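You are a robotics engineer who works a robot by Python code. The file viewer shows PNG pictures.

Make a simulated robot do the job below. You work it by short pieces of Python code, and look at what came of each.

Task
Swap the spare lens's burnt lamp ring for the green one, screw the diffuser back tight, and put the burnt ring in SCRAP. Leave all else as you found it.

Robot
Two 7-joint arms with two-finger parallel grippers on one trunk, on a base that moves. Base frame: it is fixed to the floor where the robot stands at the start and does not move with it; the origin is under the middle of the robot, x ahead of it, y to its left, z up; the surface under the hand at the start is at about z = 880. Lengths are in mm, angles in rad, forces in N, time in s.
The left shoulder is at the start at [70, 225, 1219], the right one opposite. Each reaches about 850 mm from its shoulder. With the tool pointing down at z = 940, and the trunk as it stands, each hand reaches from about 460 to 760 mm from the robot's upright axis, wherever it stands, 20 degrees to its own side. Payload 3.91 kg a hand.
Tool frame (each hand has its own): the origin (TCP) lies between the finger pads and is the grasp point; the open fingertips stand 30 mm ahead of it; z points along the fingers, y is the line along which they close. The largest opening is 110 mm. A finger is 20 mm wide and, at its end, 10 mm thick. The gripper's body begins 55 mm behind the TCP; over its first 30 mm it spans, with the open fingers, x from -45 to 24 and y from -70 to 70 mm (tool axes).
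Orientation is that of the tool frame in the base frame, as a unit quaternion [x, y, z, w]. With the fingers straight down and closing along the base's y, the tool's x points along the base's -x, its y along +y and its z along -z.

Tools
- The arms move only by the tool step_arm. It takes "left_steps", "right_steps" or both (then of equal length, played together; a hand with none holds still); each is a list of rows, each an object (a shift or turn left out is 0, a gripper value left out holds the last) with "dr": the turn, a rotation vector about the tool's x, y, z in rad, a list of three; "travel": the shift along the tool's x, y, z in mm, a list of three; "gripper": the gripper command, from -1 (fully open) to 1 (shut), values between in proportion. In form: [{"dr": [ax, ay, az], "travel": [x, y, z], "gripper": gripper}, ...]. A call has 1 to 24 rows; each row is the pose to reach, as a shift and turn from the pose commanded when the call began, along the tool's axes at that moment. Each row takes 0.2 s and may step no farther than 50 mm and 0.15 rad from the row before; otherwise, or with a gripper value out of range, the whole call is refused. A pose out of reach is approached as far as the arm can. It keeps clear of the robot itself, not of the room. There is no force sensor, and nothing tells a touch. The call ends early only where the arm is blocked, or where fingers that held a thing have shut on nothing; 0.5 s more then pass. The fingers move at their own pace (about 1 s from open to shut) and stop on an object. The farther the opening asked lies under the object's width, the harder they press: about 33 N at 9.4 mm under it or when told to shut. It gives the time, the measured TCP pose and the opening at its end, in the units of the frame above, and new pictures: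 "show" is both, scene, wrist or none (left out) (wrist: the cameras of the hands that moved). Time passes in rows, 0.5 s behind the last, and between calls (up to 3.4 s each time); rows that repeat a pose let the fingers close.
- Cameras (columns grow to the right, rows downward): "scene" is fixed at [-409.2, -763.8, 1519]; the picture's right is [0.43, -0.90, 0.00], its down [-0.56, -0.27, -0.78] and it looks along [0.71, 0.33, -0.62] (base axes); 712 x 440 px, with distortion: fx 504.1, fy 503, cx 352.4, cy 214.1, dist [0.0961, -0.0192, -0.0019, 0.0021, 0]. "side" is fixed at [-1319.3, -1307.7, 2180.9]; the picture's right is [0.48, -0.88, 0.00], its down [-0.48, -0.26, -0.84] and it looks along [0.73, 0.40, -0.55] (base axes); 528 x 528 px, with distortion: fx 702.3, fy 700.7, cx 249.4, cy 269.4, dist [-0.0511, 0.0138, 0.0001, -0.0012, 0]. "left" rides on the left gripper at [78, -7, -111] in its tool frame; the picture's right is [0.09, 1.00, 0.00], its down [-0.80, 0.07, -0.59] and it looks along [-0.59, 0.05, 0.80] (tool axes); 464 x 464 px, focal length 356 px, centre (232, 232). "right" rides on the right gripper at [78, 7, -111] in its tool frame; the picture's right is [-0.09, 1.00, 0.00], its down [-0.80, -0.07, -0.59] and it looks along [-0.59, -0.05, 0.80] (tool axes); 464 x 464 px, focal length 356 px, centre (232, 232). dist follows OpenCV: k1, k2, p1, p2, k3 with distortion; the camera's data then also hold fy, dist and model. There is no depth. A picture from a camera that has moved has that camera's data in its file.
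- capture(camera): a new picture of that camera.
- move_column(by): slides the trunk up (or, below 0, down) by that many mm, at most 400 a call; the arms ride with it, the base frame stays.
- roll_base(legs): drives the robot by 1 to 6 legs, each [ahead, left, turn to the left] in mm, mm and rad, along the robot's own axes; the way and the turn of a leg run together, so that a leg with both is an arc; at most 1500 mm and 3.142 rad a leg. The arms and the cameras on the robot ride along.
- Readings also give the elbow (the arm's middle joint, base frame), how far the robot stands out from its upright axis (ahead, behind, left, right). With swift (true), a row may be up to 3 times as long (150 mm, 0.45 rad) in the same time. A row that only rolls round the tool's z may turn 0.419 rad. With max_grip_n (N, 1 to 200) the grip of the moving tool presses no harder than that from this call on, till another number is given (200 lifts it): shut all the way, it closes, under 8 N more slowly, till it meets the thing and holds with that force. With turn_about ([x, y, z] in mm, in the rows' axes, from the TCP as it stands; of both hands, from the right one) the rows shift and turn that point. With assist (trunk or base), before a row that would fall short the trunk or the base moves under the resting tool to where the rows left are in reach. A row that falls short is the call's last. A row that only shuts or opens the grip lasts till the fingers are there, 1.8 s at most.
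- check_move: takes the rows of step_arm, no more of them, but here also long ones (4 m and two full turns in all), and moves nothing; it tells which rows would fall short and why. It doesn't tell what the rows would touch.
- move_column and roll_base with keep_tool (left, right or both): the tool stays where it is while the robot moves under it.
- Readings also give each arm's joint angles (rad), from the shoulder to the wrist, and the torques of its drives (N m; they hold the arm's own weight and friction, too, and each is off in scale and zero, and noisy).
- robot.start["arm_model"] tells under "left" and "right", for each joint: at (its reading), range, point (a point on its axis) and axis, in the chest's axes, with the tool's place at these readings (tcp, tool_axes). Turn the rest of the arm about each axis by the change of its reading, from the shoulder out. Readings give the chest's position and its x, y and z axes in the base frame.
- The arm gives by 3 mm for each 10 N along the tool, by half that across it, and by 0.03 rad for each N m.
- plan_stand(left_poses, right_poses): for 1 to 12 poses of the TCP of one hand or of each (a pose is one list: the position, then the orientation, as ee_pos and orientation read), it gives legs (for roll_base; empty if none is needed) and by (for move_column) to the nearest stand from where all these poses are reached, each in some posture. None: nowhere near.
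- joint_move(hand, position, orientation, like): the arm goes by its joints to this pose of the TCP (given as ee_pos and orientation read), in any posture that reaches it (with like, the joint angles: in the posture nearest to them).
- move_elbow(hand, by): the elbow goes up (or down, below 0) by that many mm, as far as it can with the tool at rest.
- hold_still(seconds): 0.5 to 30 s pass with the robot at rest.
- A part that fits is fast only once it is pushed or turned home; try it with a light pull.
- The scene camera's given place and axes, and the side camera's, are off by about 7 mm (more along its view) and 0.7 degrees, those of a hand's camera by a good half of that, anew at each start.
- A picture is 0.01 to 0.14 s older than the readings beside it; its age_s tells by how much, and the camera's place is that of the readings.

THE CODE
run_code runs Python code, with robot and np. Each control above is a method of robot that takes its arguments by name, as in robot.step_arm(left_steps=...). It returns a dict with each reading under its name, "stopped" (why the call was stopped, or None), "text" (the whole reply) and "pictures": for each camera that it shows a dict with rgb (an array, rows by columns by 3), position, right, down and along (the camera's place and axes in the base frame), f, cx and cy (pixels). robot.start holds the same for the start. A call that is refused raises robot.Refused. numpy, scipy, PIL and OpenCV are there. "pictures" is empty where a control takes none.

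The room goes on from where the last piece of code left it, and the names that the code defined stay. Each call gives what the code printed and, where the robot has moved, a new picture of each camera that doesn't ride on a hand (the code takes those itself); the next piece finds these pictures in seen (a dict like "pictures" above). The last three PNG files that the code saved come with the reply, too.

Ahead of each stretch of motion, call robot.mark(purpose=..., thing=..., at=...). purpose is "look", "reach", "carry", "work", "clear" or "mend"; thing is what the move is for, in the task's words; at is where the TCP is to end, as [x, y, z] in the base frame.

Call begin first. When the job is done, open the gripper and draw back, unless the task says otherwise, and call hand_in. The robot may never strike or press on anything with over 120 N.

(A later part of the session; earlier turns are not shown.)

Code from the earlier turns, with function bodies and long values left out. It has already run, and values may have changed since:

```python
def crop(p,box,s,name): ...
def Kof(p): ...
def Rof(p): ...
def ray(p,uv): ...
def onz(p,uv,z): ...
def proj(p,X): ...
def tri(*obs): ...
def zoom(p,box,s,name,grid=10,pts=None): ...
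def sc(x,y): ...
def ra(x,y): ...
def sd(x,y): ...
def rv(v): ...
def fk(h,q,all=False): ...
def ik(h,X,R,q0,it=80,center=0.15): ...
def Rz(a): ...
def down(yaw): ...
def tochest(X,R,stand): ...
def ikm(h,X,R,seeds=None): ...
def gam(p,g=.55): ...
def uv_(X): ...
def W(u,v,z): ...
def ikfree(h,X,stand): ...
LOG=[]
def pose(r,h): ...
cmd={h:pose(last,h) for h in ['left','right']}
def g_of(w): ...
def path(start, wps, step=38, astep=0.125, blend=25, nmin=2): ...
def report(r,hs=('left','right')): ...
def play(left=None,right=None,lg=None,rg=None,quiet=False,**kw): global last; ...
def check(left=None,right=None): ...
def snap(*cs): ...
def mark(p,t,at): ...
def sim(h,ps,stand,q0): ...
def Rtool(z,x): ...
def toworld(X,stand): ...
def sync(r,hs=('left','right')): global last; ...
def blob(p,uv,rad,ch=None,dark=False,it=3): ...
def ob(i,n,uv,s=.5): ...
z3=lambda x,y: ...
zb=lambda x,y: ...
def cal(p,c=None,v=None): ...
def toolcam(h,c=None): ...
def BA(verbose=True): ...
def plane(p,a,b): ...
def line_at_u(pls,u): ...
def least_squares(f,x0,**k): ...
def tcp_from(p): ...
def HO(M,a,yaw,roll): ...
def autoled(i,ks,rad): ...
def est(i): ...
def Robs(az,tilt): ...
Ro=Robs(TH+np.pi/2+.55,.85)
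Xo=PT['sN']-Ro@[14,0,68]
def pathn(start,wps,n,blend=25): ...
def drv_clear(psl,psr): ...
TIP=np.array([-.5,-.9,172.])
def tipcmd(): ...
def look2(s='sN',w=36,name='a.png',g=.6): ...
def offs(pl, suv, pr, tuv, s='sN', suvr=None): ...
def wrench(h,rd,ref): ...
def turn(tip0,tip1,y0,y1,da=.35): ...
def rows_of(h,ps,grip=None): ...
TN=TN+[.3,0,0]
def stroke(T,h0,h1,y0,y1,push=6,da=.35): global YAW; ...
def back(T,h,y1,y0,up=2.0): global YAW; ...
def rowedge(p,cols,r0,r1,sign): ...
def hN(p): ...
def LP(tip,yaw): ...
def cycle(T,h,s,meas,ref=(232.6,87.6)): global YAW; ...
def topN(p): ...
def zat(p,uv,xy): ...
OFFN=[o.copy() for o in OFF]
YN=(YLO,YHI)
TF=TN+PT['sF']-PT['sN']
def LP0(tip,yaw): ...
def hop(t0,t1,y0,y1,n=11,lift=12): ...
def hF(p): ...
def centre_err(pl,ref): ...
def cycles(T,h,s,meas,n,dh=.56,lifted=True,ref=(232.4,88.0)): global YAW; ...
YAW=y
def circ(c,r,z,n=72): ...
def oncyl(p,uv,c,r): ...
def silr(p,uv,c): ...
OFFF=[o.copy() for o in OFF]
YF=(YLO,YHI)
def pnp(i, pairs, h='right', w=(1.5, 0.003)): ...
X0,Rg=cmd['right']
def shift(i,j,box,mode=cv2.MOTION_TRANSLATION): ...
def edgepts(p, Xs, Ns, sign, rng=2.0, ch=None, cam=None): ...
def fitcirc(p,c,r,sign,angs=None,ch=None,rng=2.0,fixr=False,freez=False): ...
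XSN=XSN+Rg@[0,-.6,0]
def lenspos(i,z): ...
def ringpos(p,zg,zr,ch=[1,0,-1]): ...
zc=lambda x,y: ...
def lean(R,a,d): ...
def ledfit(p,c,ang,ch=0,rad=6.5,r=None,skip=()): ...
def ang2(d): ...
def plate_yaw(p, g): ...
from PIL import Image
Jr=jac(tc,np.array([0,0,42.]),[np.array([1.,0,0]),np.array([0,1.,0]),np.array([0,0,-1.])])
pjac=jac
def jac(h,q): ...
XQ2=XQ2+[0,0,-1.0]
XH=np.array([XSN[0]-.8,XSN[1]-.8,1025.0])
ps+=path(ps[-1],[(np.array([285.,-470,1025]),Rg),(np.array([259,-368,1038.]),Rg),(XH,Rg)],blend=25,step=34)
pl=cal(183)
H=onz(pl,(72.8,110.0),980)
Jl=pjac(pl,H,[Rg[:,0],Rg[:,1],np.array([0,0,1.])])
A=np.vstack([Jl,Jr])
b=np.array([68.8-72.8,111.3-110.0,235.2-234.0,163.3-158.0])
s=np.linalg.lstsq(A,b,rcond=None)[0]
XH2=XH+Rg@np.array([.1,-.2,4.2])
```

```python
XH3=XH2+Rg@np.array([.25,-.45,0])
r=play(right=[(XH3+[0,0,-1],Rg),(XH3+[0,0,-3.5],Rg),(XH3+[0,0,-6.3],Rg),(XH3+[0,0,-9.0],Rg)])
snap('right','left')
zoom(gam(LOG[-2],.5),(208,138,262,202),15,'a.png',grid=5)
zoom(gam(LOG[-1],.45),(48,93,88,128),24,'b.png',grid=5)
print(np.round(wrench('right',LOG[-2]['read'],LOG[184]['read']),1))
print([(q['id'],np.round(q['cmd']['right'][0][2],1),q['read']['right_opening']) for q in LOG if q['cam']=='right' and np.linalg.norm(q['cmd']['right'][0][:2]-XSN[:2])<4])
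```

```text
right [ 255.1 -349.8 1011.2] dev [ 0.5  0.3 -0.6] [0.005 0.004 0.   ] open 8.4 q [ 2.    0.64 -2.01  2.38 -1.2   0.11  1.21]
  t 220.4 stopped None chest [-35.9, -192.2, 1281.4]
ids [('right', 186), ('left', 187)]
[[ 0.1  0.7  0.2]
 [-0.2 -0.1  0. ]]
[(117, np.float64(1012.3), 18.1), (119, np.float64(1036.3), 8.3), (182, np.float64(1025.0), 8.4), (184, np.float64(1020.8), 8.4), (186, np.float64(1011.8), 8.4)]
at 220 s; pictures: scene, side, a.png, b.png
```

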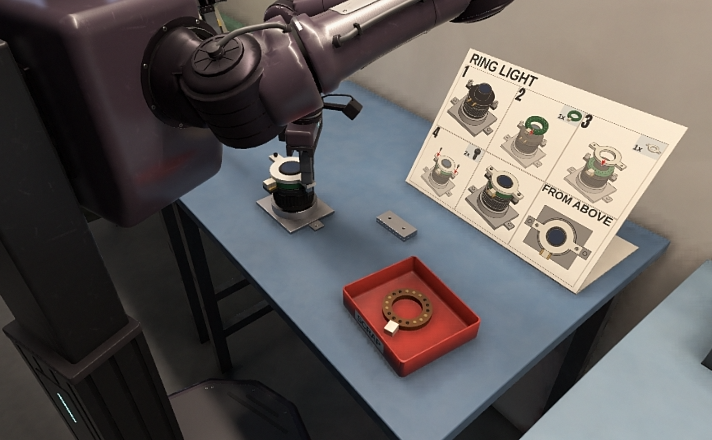

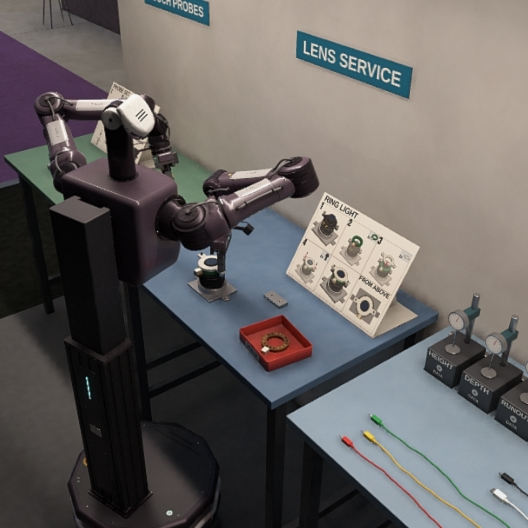

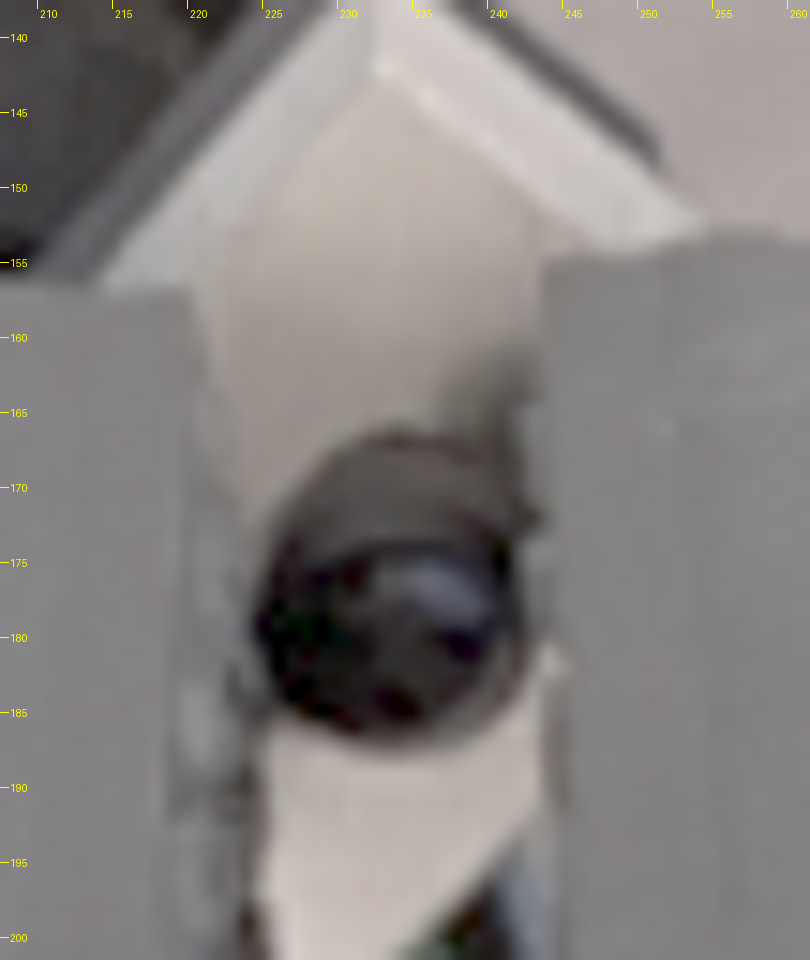

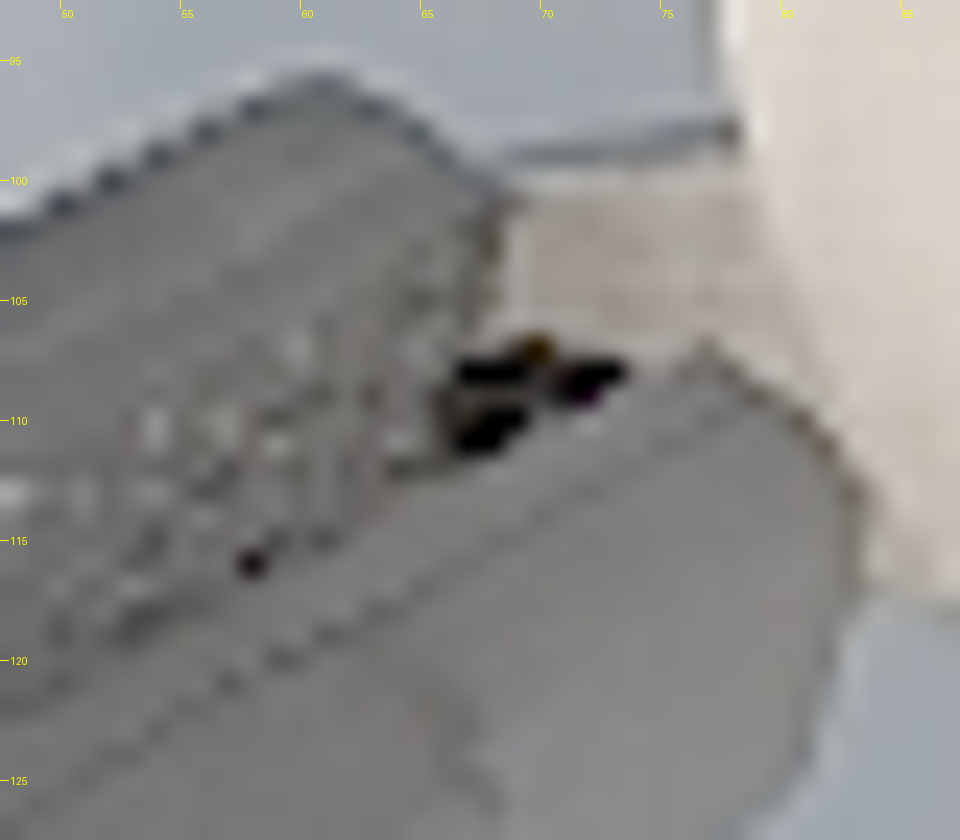

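```python
mark('clear','near diffuser screw',cmd['right'][0]+[0,0,25])
r=play(right=[cmd['right']],rg=20)
snap('right','left')
zoom(gam(LOG[-2],.5),(203,133,267,207),12,'a.png',grid=5)
zoom(gam(LOG[117],.5),(203,133,267,207),12,'b.png',grid=5)
zoom(gam(LOG[-1],.45),(48,83,178,128),8,'c.png',grid=5)
print(Xo,uv_(Xo),Ro, YN,YF,OFFN,OFFF,TN,TF)
```

```text
right [ 254.5 -350.7 1011.2] dev [-0.1 -0.6 -0.6] [0.005 0.004 0.   ] open 20.4 q [ 2.    0.64 -2.01  2.38 -1.2   0.11  1.21]
  t 221.1 stopped None chest [-35.4, -192.4, 1281.3]
ids [('right', 188), ('left', 189)]
[ 261.354 -389.227 1037.151] [-243.007  400.938 1037.151] [[ 0.076 -0.993 -0.087]
 [-0.656 -0.115  0.746]
 [-0.751 -0.    -0.66 ]] (np.float64(0.22382036266361816), np.float64(4.936209343048308)) (np.float64(0.523820362663618), np.float64(5.236209343048308)) [array([0. , 0.3, 0. ]), array([0.2, 1.5, 0. ])] [array([-0.337,  1.029,  0.   ]), array([-0.8,  0.9,  0. ])] [ 252.641 -351.486  982.756] [ 299.597 -250.003  982.747]
at 221 s; pictures: scene, side, a.png, b.png, c.png
```

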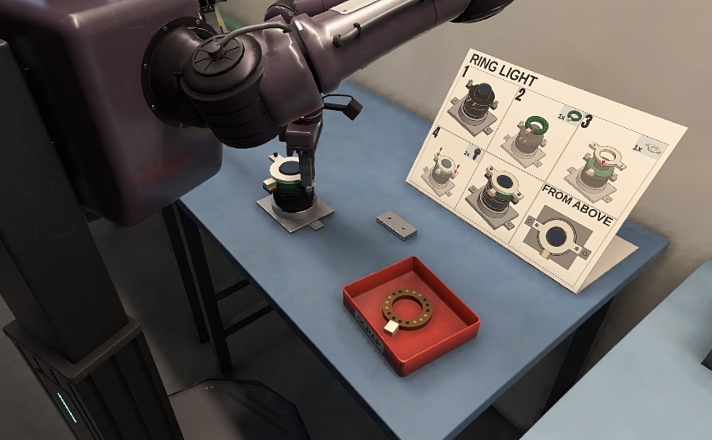

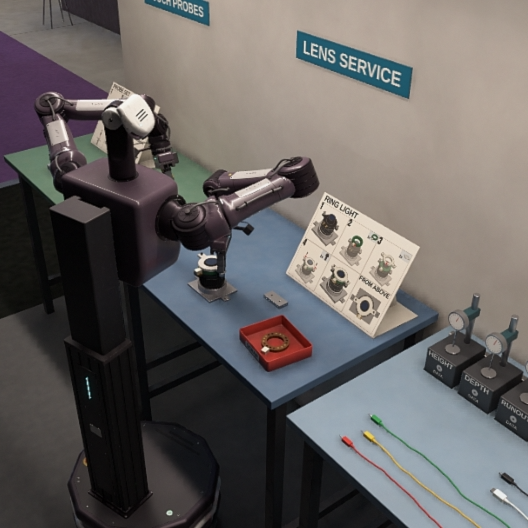

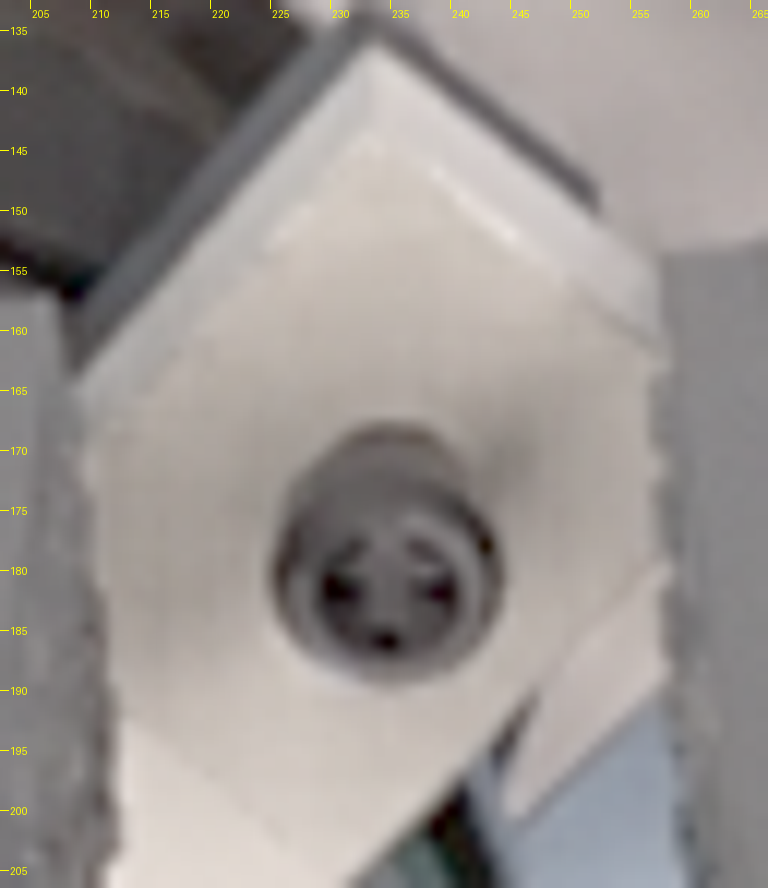

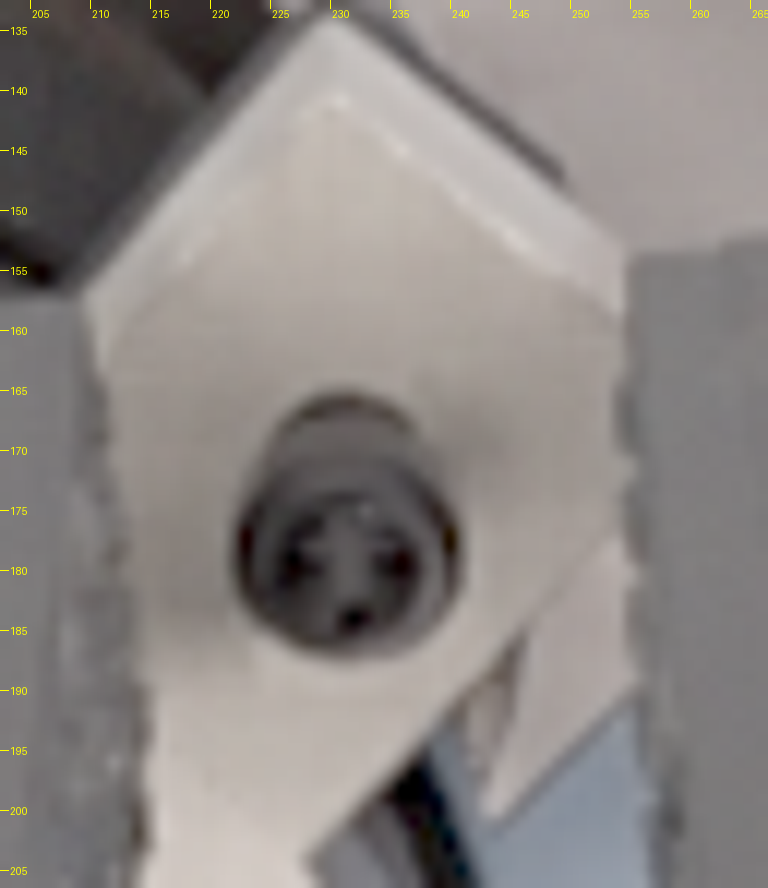

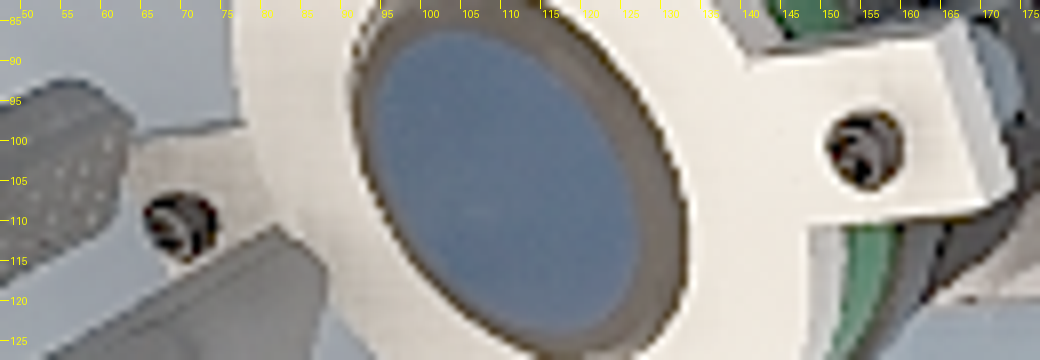

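```python
def tipyaw(c):
    X,R=c; tip=X+R@np.array(TIP)
    R0=down(0); d=R@R0.T
    return tip,np.arctan2(d[1,0],d[0,0])%(2*np.pi),np.arccos(-R[2,2])
for q in LOG[:105]:
    if q['cam']=='right' and 'cmd' in q and np.linalg.norm(q['cmd']['right'][0]-Xo)<3:
        t,y,tl=tipyaw(q['cmd']['left'])
        T=TN if np.linalg.norm(t[:2]-TN[:2])<30 else TF
        rd=q['read']
        print(q['id'],'N' if T is TN else 'F',np.round(t-T,1),round(y,2),round(tl,3),rd['left_joint torques'][6],rd['left_joint angles'][6],rd['clock'],rd['right_joint angles'])
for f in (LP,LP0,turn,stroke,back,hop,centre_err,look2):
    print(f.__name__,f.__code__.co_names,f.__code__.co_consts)
```

```text
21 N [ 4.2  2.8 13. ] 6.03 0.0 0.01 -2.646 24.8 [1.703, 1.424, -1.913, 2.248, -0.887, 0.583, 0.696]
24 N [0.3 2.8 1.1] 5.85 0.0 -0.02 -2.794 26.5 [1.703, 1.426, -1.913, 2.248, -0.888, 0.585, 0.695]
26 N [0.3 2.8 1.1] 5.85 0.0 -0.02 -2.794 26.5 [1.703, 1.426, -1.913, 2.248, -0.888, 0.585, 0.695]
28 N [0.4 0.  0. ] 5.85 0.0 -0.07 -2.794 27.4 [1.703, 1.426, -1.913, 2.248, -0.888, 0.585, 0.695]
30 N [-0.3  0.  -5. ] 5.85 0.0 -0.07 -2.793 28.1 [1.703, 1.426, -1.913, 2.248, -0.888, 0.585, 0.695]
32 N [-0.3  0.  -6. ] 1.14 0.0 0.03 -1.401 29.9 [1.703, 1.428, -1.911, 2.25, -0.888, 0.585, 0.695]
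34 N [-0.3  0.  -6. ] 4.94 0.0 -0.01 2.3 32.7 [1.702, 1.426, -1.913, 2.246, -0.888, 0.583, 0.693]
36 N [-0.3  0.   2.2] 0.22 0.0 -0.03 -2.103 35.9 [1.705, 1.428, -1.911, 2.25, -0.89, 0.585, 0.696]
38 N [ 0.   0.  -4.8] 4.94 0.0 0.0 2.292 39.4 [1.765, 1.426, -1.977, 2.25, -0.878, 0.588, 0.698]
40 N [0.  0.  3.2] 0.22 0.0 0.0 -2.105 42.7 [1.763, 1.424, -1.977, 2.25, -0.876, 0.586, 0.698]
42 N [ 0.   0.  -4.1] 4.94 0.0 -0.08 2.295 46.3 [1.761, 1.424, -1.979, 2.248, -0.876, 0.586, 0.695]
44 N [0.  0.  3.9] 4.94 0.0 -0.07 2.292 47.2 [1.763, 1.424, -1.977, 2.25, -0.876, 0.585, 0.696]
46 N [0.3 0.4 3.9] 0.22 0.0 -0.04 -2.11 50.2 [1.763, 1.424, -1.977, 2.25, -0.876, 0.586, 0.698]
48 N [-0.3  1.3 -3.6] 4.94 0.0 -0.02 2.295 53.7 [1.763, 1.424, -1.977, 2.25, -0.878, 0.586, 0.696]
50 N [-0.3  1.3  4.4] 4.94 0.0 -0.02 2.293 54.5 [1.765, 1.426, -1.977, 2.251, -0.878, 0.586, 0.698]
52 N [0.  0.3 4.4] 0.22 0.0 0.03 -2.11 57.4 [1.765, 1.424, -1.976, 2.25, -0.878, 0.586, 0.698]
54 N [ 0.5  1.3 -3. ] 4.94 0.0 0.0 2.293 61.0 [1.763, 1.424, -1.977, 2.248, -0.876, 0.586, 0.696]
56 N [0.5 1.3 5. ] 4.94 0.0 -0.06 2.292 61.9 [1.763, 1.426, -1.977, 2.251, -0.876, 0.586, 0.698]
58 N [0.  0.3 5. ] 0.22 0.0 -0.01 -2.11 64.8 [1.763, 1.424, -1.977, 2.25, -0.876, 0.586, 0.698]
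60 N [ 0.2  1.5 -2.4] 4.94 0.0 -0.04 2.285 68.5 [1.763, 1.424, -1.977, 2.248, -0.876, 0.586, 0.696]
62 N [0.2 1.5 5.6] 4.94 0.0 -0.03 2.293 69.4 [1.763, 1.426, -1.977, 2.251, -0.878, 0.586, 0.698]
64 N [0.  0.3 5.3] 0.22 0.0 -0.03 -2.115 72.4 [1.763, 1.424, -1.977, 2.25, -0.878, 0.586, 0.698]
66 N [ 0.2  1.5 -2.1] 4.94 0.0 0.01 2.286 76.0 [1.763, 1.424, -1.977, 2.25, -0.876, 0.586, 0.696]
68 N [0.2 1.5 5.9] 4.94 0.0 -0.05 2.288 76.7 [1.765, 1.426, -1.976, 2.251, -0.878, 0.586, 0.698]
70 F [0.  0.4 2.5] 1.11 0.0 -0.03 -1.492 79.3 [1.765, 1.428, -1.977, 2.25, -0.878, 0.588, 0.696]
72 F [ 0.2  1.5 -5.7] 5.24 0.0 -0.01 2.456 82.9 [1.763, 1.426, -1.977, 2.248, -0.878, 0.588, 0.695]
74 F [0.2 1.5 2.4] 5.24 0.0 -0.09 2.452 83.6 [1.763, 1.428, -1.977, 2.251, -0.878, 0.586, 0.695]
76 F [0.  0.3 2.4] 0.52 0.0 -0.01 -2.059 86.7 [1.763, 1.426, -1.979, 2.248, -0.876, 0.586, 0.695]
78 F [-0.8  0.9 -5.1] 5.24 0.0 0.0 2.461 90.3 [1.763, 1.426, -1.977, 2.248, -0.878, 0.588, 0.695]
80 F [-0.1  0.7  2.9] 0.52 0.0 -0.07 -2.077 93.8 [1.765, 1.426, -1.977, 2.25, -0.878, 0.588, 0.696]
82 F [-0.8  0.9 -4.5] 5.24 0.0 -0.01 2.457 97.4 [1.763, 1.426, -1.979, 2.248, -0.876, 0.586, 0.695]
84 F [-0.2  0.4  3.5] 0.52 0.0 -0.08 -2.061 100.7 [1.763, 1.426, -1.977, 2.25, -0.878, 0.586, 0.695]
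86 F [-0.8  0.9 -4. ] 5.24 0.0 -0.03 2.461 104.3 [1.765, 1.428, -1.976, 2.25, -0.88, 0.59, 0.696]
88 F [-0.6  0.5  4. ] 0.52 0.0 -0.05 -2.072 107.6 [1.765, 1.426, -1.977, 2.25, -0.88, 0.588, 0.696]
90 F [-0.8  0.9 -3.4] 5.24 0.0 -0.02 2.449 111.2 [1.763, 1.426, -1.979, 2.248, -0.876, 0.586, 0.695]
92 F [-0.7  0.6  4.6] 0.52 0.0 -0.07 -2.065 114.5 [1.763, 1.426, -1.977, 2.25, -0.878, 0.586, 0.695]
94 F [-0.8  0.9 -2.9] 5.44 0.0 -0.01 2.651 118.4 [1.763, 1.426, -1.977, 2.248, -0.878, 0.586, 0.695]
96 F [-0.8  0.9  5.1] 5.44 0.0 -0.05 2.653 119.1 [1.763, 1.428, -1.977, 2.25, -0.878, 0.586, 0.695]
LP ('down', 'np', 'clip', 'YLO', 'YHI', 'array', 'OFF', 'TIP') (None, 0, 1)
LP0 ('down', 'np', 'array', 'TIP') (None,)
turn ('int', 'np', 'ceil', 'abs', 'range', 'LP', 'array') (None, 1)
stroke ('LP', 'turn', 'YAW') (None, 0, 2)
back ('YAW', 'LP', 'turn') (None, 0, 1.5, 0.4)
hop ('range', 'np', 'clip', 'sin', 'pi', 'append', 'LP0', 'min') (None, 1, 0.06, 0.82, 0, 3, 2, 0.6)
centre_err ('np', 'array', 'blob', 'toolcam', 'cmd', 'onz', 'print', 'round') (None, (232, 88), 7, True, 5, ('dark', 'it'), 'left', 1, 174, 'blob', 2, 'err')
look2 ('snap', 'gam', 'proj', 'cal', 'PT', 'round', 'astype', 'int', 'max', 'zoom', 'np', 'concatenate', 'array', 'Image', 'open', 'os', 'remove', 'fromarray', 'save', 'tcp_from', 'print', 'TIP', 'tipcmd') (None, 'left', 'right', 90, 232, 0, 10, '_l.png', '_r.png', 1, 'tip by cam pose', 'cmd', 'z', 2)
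at 221 s; pictures: none, as the robot has not moved
```

```python
def strip(ids,c,w,h,s,name,g=.6,cols=5):
    ims=[]
    from PIL import ImageDraw
    for i in ids:
        a=gam(LOG[i],g)['rgb']
        im=Image.fromarray(a).crop((c[0]-w,c[1]-h,c[0]+w,c[1]+h)).resize((2*w*s,2*h*s),Image.BICUBIC)
        ImageDraw.Draw(im).text((4,4),str(i),fill=(255,0,0)); ims.append(np.array(im))
    cols=min(cols,len(ims))
    while len(ims)%cols: ims.append(np.zeros_like(ims[0]))
    Image.fromarray(np.concatenate([np.concatenate(ims[k:k+cols],1) for k in range(0,len(ims),cols)],0)).save(name)
strip([28,30,32,34,36,38,64,66,68,70],(236,112),18,30,8,'a.png')
strip([70,72,74,76,78,90,92,94,96,68],(169,168),13,22,11,'b.png')
strip([27,29,31,33,35,63,65,67,69,95],(232,92),16,20,9,'c.png')
print([(q['id'],q['cam']) for q in LOG[19:36]])
```

```text
Traceback (most recent call last):
  File "code115", line 12, in <module>
    strip([28,30,32,34,36,38,64,66,68,70],(236,112),18,30,8,'a.png')
    ~~~~~^^^^^^^^^^^^^^^^^^^^^^^^^^^^^^^^^^^^^^^^^^^^^^^^^^^^^^^^^^^
  File "code115", line 6, in strip
    a=gam(LOG[i],g)['rgb']
      ~~~~~~~~~~~~~^^^^^^^
IndexError: only integers, slices (`:`), ellipsis (`...`), numpy.newaxis (`None`) and integer or boolean arrays are valid indices
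at 221 s; pictures: none, as the robot has not moved
```

```python
def strip(ids,c,w,h,s,name,g=.6,cols=5):
    ims=[]
    from PIL import ImageDraw
    for i in ids:
        a=gam(LOG[i],g)
        im=Image.fromarray(a).crop((c[0]-w,c[1]-h,c[0]+w,c[1]+h)).resize((2*w*s,2*h*s),Image.BICUBIC)
        ImageDraw.Draw(im).text((4,4),str(i),fill=(255,0,0)); ims.append(np.array(im))
    cols=min(cols,len(ims))
    while len(ims)%cols: ims.append(np.zeros_like(ims[0]))
    Image.fromarray(np.concatenate([np.concatenate(ims[k:k+cols],1) for k in range(0,len(ims),cols)],0)).save(name)
strip([28,30,32,34,36,38,64,66,68,70],(236,112),18,30,8,'a.png')
strip([70,72,74,76,78,90,92,94,96,68],(169,168),13,22,11,'b.png')
strip([27,29,31,33,35,63,65,67,69,95],(232,92),16,20,9,'c.png')
print([(q['id'],q['cam']) for q in LOG[19:36]])
```

```text
[(19, 'right'), (20, 'left'), (21, 'right'), (22, 'scene'), (23, 'left'), (24, 'right'), (25, 'left'), (26, 'right'), (27, 'left'), (28, 'right'), (29, 'left'), (30, 'right'), (31, 'left'), (32, 'right'), (33, 'left'), (34, 'right'), (35, 'left')]
at 221 s; pictures: a.png, b.png, c.png
```

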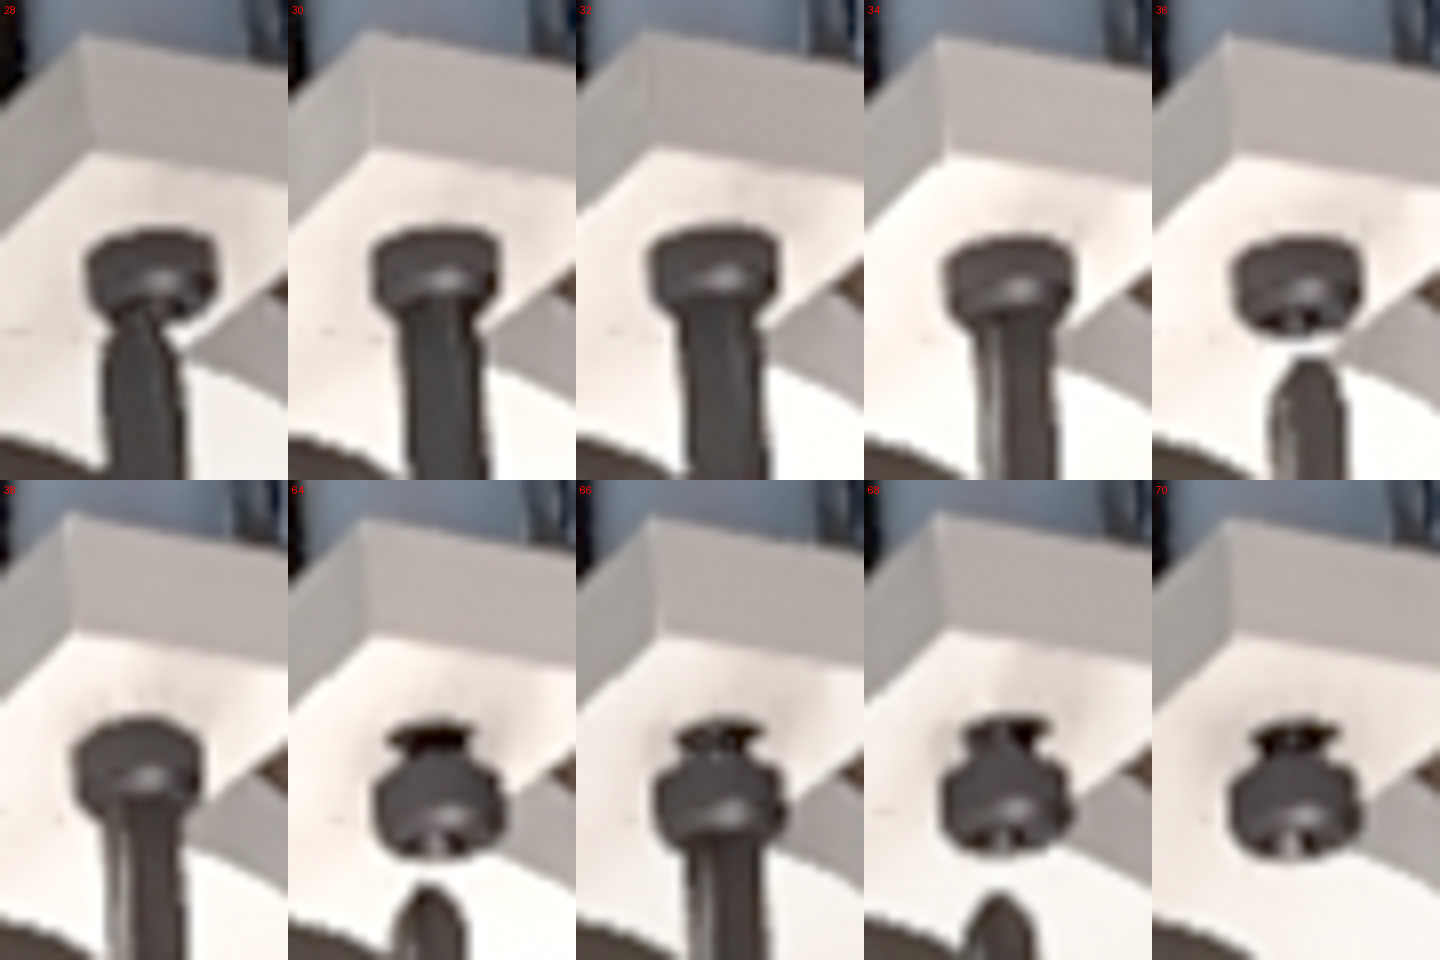

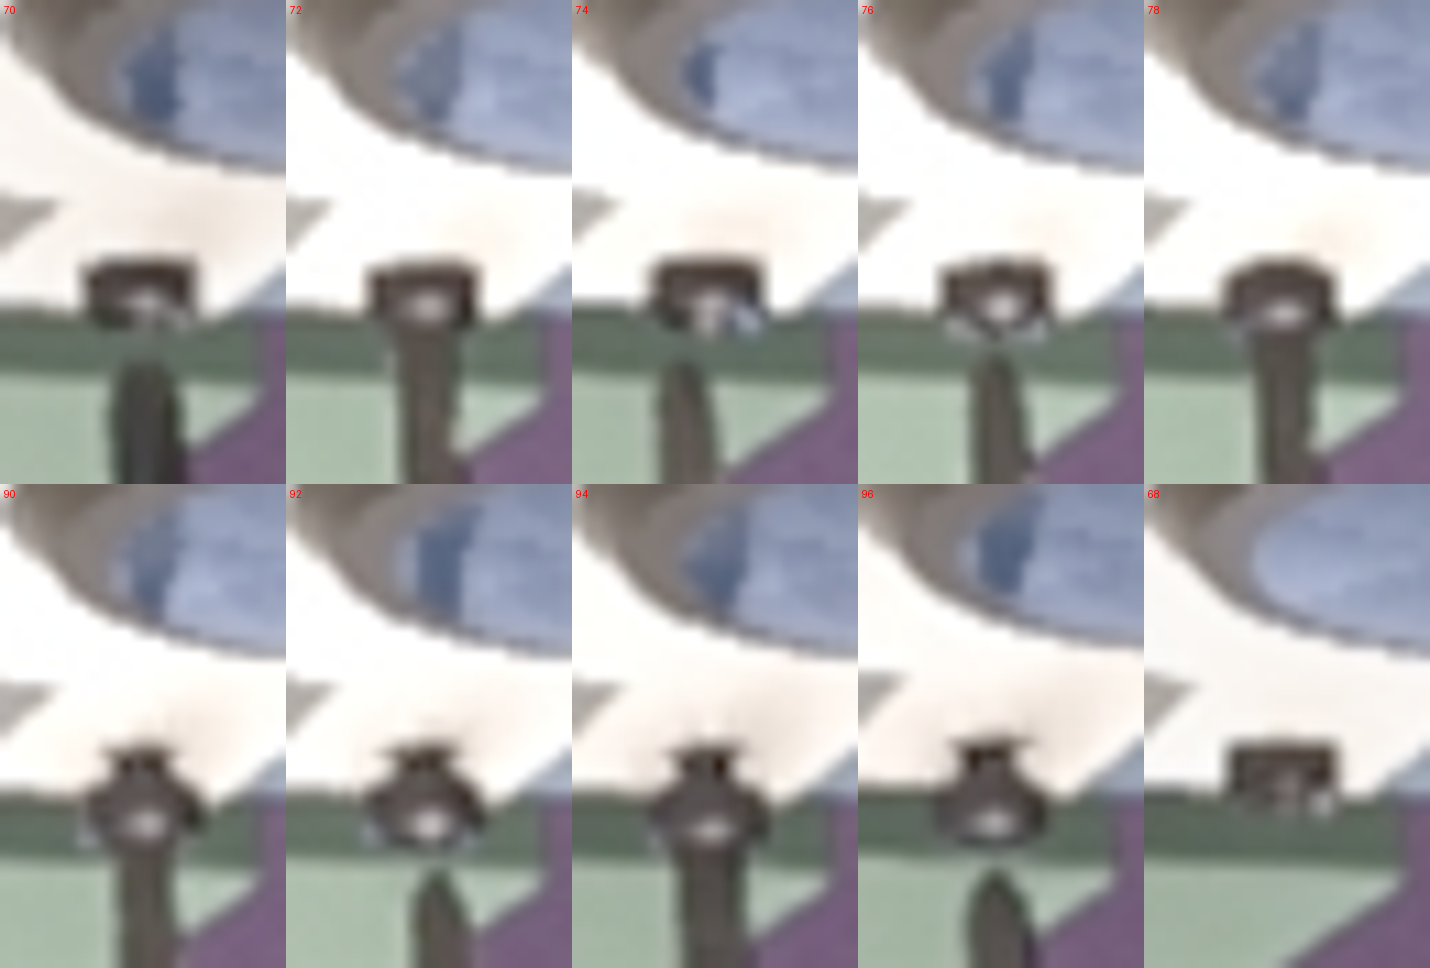

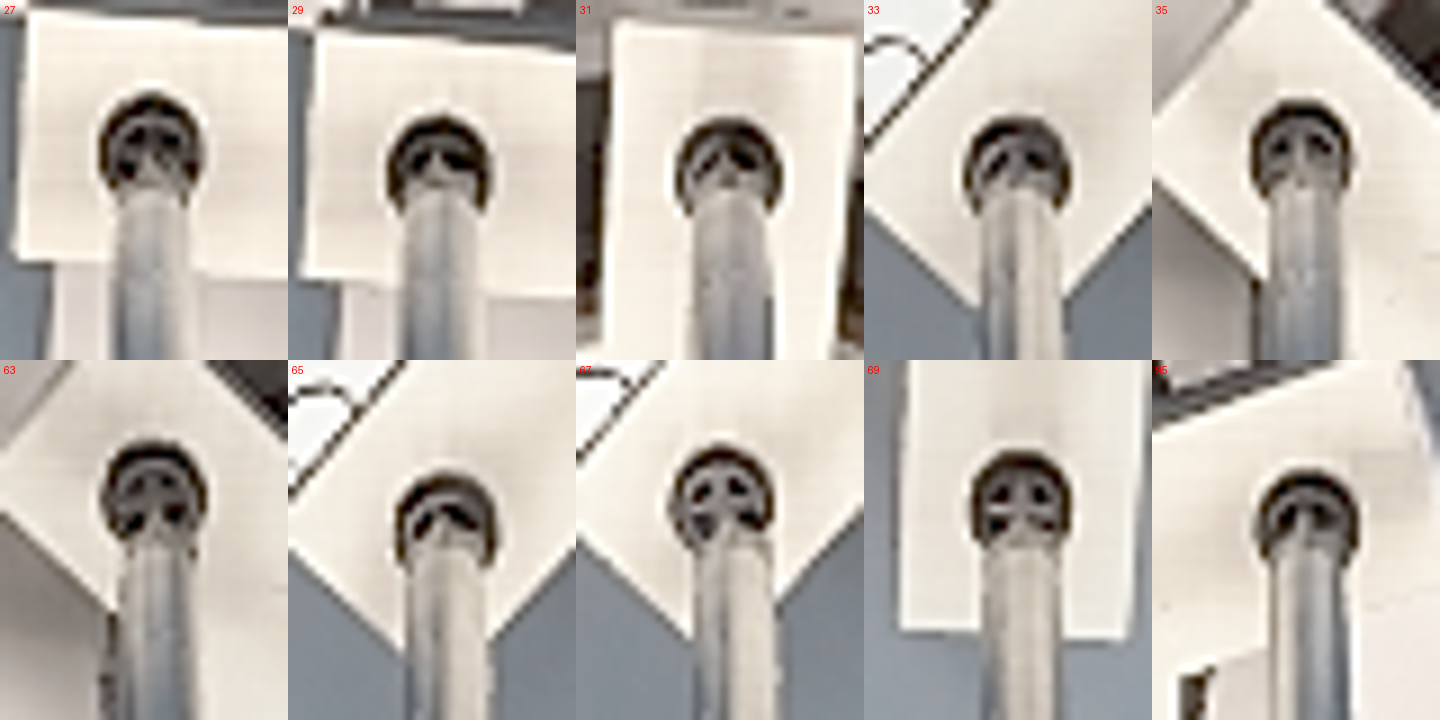

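```python
X0=cmd['right'][0]
psr=[(X0+[0,0,10],Rg),(X0+[0,-2,24],Rg)]
psr+=path(psr[-1],[(Xo,Ro)],astep=.125)
OFF=[np.array(o) for o in OFFF]; YLO,YHI=YF
y0=4.19
goal=LP(TF+[0,0,3.05+2.5],y0)
mid=LP(TF+[2,8,22],y0+.13)
psl=path(cmd['left'],[mid,goal],astep=.135,blend=8)
nl=3
psl=[cmd['left']]*nl+psl
psr=psr+[psr[-1]]*(len(psl)-len(psr))
print(len(psl),len(psr))
for a,b in zip(psl,psr):
    # distance between the two hands' axes (TCP back to 260 mm)
    la=np.array([a[0]+a[1][:,2]*t for t in np.linspace(-260,172,30)]+[a[0]+a[1]@np.array([78,-7,-111])])
    rb=np.array([b[0]+b[1][:,2]*t for t in np.linspace(-260,30,20)]+[b[0]+b[1]@np.array([78,7,-111])])
    print(np.round(tipyaw(a)[0]),round(tipyaw(a)[1],2),np.round(b[0]),round(np.linalg.norm(la[:,None]-rb[None],axis=2).min()))
print(check(left=psl,right=psr)['text'])
```

```text
15 15
[ 329. -158. 1015.] 5.57 [ 255. -350. 1022.] 207
[ 329. -158. 1015.] 5.57 [ 255. -352. 1036.] 209
[ 329. -158. 1015.] 5.57 [ 255. -355. 1036.] 210
[ 325. -163. 1014.] 5.49 [ 256. -360. 1036.] 205
[ 319. -170. 1012.] 5.37 [ 257. -364. 1036.] 198
[ 314. -178. 1010.] 5.24 [ 258. -369. 1036.] 190
[ 310. -185. 1009.] 5.12 [ 258. -373. 1037.] 183
[ 306. -193. 1008.] 4.99 [ 259. -378. 1037.] 177
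[ 304. -201. 1007.] 4.87 [ 260. -383. 1037.] 170
[ 302. -209. 1006.] 4.74 [ 261. -387. 1037.] 164
[ 301. -217. 1005.] 4.62 [ 261. -389. 1037.] 156
[ 301. -227. 1005.] 4.49 [ 261. -389. 1037.] 147
[ 301. -237. 1005.] 4.37 [ 261. -389. 1037.] 138
[ 300. -246.  996.] 4.25 [ 261. -389. 1037.] 129
[ 299. -249.  988.] 4.19 [ 261. -389. 1037.] 125
every row is in reach
every row is in reach
at 221 s; pictures: scene, side
```

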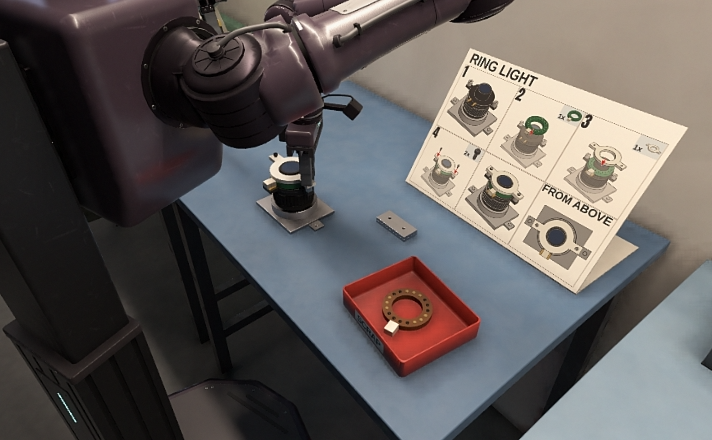

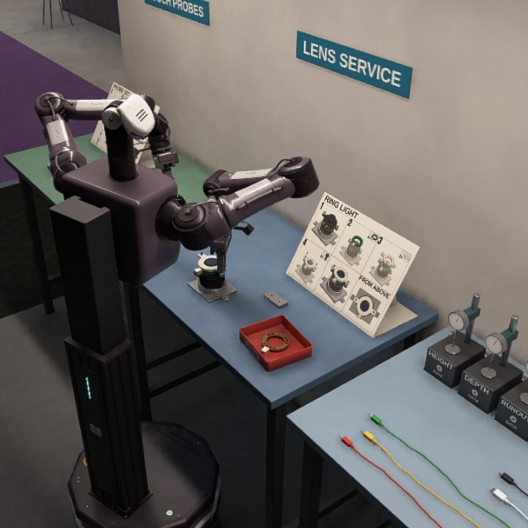

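```python
mark('reach','far diffuser screw, with the screwdriver',goal[0])
r=play(left=psl,right=psr,rg=[20,20]+[104]*(len(psr)-2))
YAW=y0 if not isinstance(YAW,(list,dict)) else YAW
print(YAW)
o=look2('sF')
print(centre_err(LOG[-2],(232.4,88.0)))
strip([len(LOG)-1,96,70],(169,168),16,24,12,'b.png')
```

```text
left [ 305.  -250.2 1160. ] dev [ 5.1 -1.1 -0.3] [ 0.001 -0.002  0.006] open 29.2 q [ 2.42  0.22 -1.88  2.03 -1.08  0.69  1.46]
right [ 263.4 -387.6 1037.9] dev [2.  1.6 0.7] [0.001 0.003 0.004] open 103.5 q [ 1.84  1.41 -2.05  2.25 -0.86  0.59  0.7 ]
  t 225.3 stopped None chest [-35.8, -195.5, 1280.3]
4.19
ids [('left', 190), ('right', 191)]
tip by cam pose [ 302.892 -250.108  989.441] cmd [ 298.9   -249.075  988.297] z [ 0.001 -0.001 -1.   ]
blob [229.36  87.07] err [-1.78  1.58  0.  ]
[-1.778  1.579  0.   ]
at 225 s; pictures: scene, side, a.png, b.png
```

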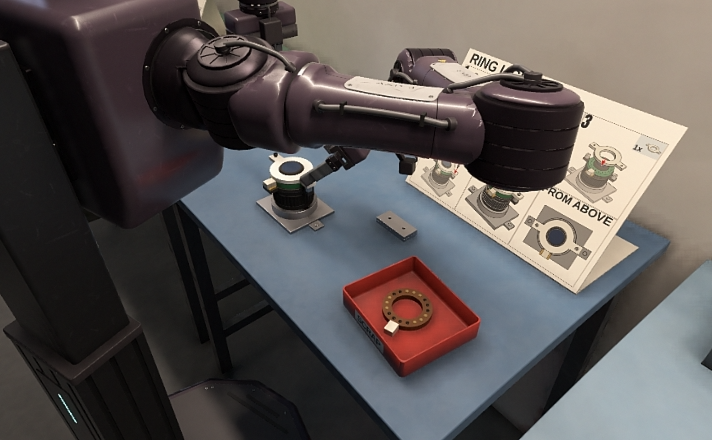

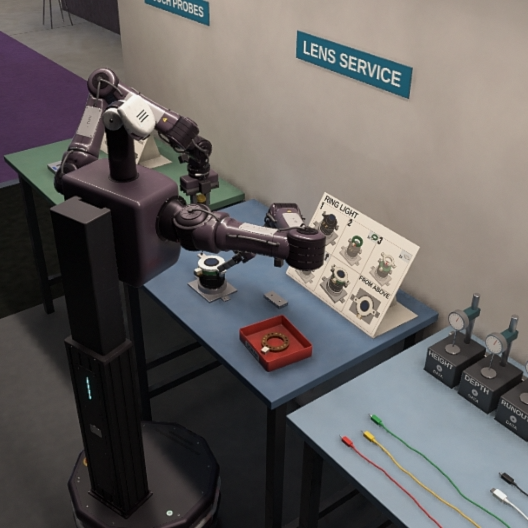

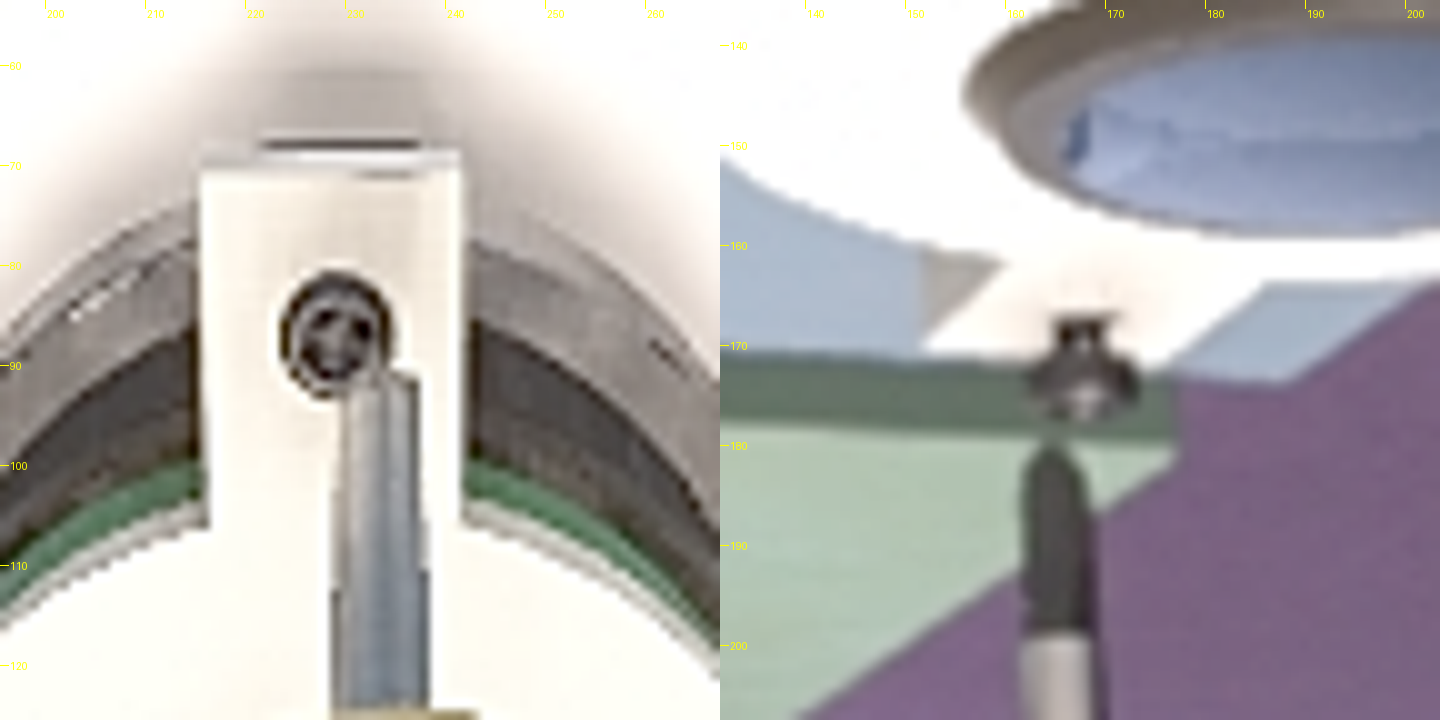

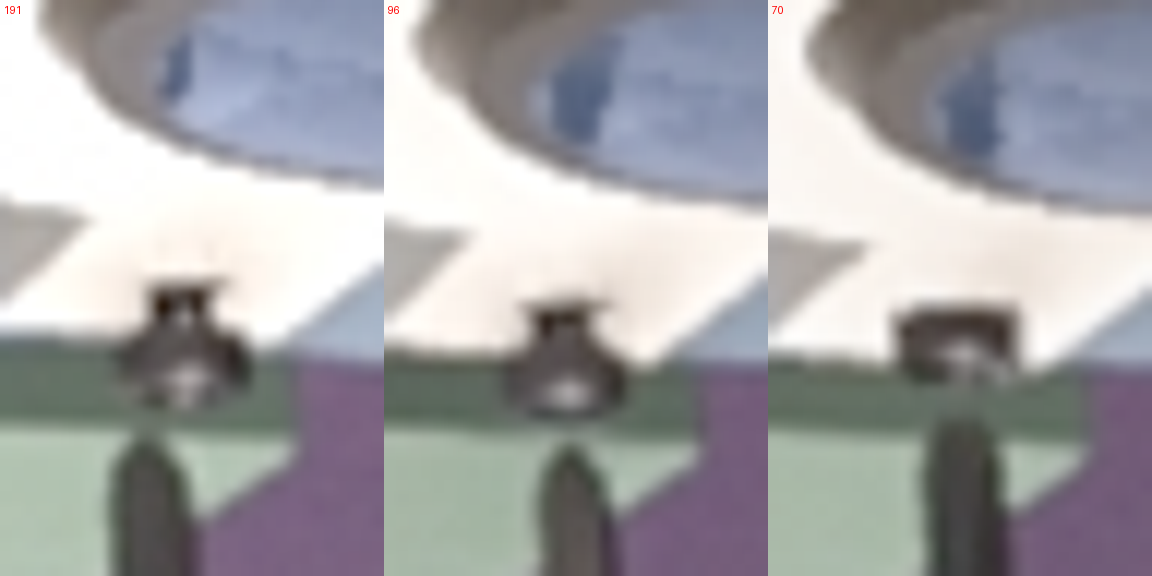

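```python
dF=np.array([-1.9,1.3,0])
r=play(left=[LP(TF+dF+[0,0,3.05+1.8],y0)])
o=look2('sF',w=24)
print(centre_err(LOG[-2],(232.4,88.0)))
```

```text
left [ 301.8 -247.9 1160.4] dev [ 3.8 -0.1  0.8] [-0.001 -0.003  0.006] open 29.2 q [ 2.42  0.23 -1.87  2.04 -1.08  0.69  1.47]
  t 225.8 stopped None chest [-36.0, -195.8, 1280.3]
ids [('left', 192), ('right', 193)]
tip by cam pose [ 301.748 -249.371  988.929] cmd [ 297.    -247.775  987.597] z [ 0.002 -0.003 -1.   ]
blob [233.02  87.39] err [0.61 0.2  0.  ]
[0.608 0.196 0.   ]
at 226 s; pictures: scene, side, a.png
```

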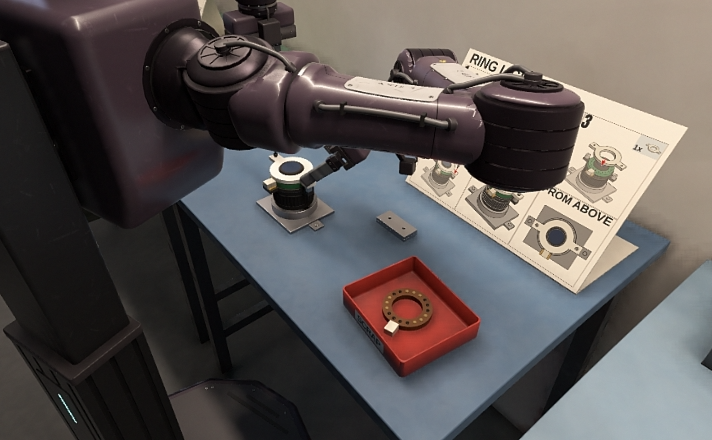

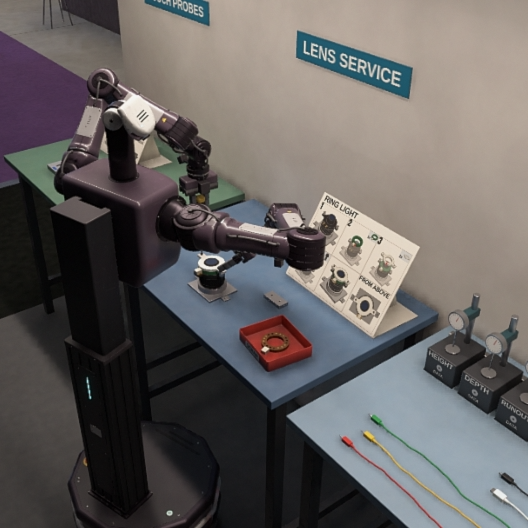

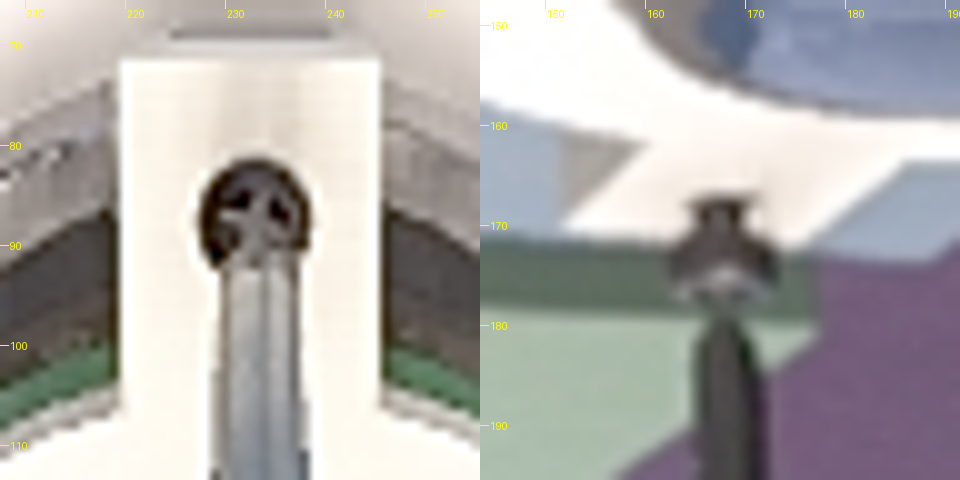

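```python
TF2=TF+np.array([-2.35,2.3,0]); OFF=[np.zeros(3),np.zeros(3)]; YLO,YHI=0.0,4.712
def tstroke(T,h0,h1,y0,y1,push=6,da=.35,pre=None):
    global YAW
    ps=[] if pre is None else [LP(T+[0,0,h0+.3],y0)]
    ps+=[LP(T+[0,0,h0-2],y0),LP(T+[0,0,h0-push],y0)]+turn(T+[0,0,h0-push],T+[0,0,h1-push],y0,y1,da)
    YAW=y1
    return ps
mark('work','far diffuser screw',LP(TF2+[0,0,-4],0)[0])
ref0=LOG[192]['read']
r=play(left=tstroke(TF2,3.3,2.8,4.04,0.0,pre=True))
o=look2('sF',w=24)
print(r['left_joint torques'],np.round(wrench('left',r,ref0),2))
strip([len(LOG)-1,94,90,86,72],(169,168),12,22,12,'b.png')
```

```text
left [ 300.4 -248.1 1154.6] dev [ 3.7 -1.3  3.1] [-0.004 -0.006  0.004] open 29.2 q [ 2.67  0.14 -2.12  2.09 -0.69  0.77 -2.57]
  t 229.2 stopped None chest [-36.5, -194.9, 1280.1]
ids [('left', 194), ('right', 195)]
tip by cam pose [ 300.584 -248.128  982.72 ] cmd [ 297.247 -247.703  979.547] z [ 0.004 -0.004 -1.   ]
[9.14, 0.65, 4.15, -3.19, -0.06, 0.61, -0.07] [[-7.71  0.33 14.74]
 [-0.04  0.34 -0.02]]
at 229 s; pictures: scene, side, a.png, b.png
```

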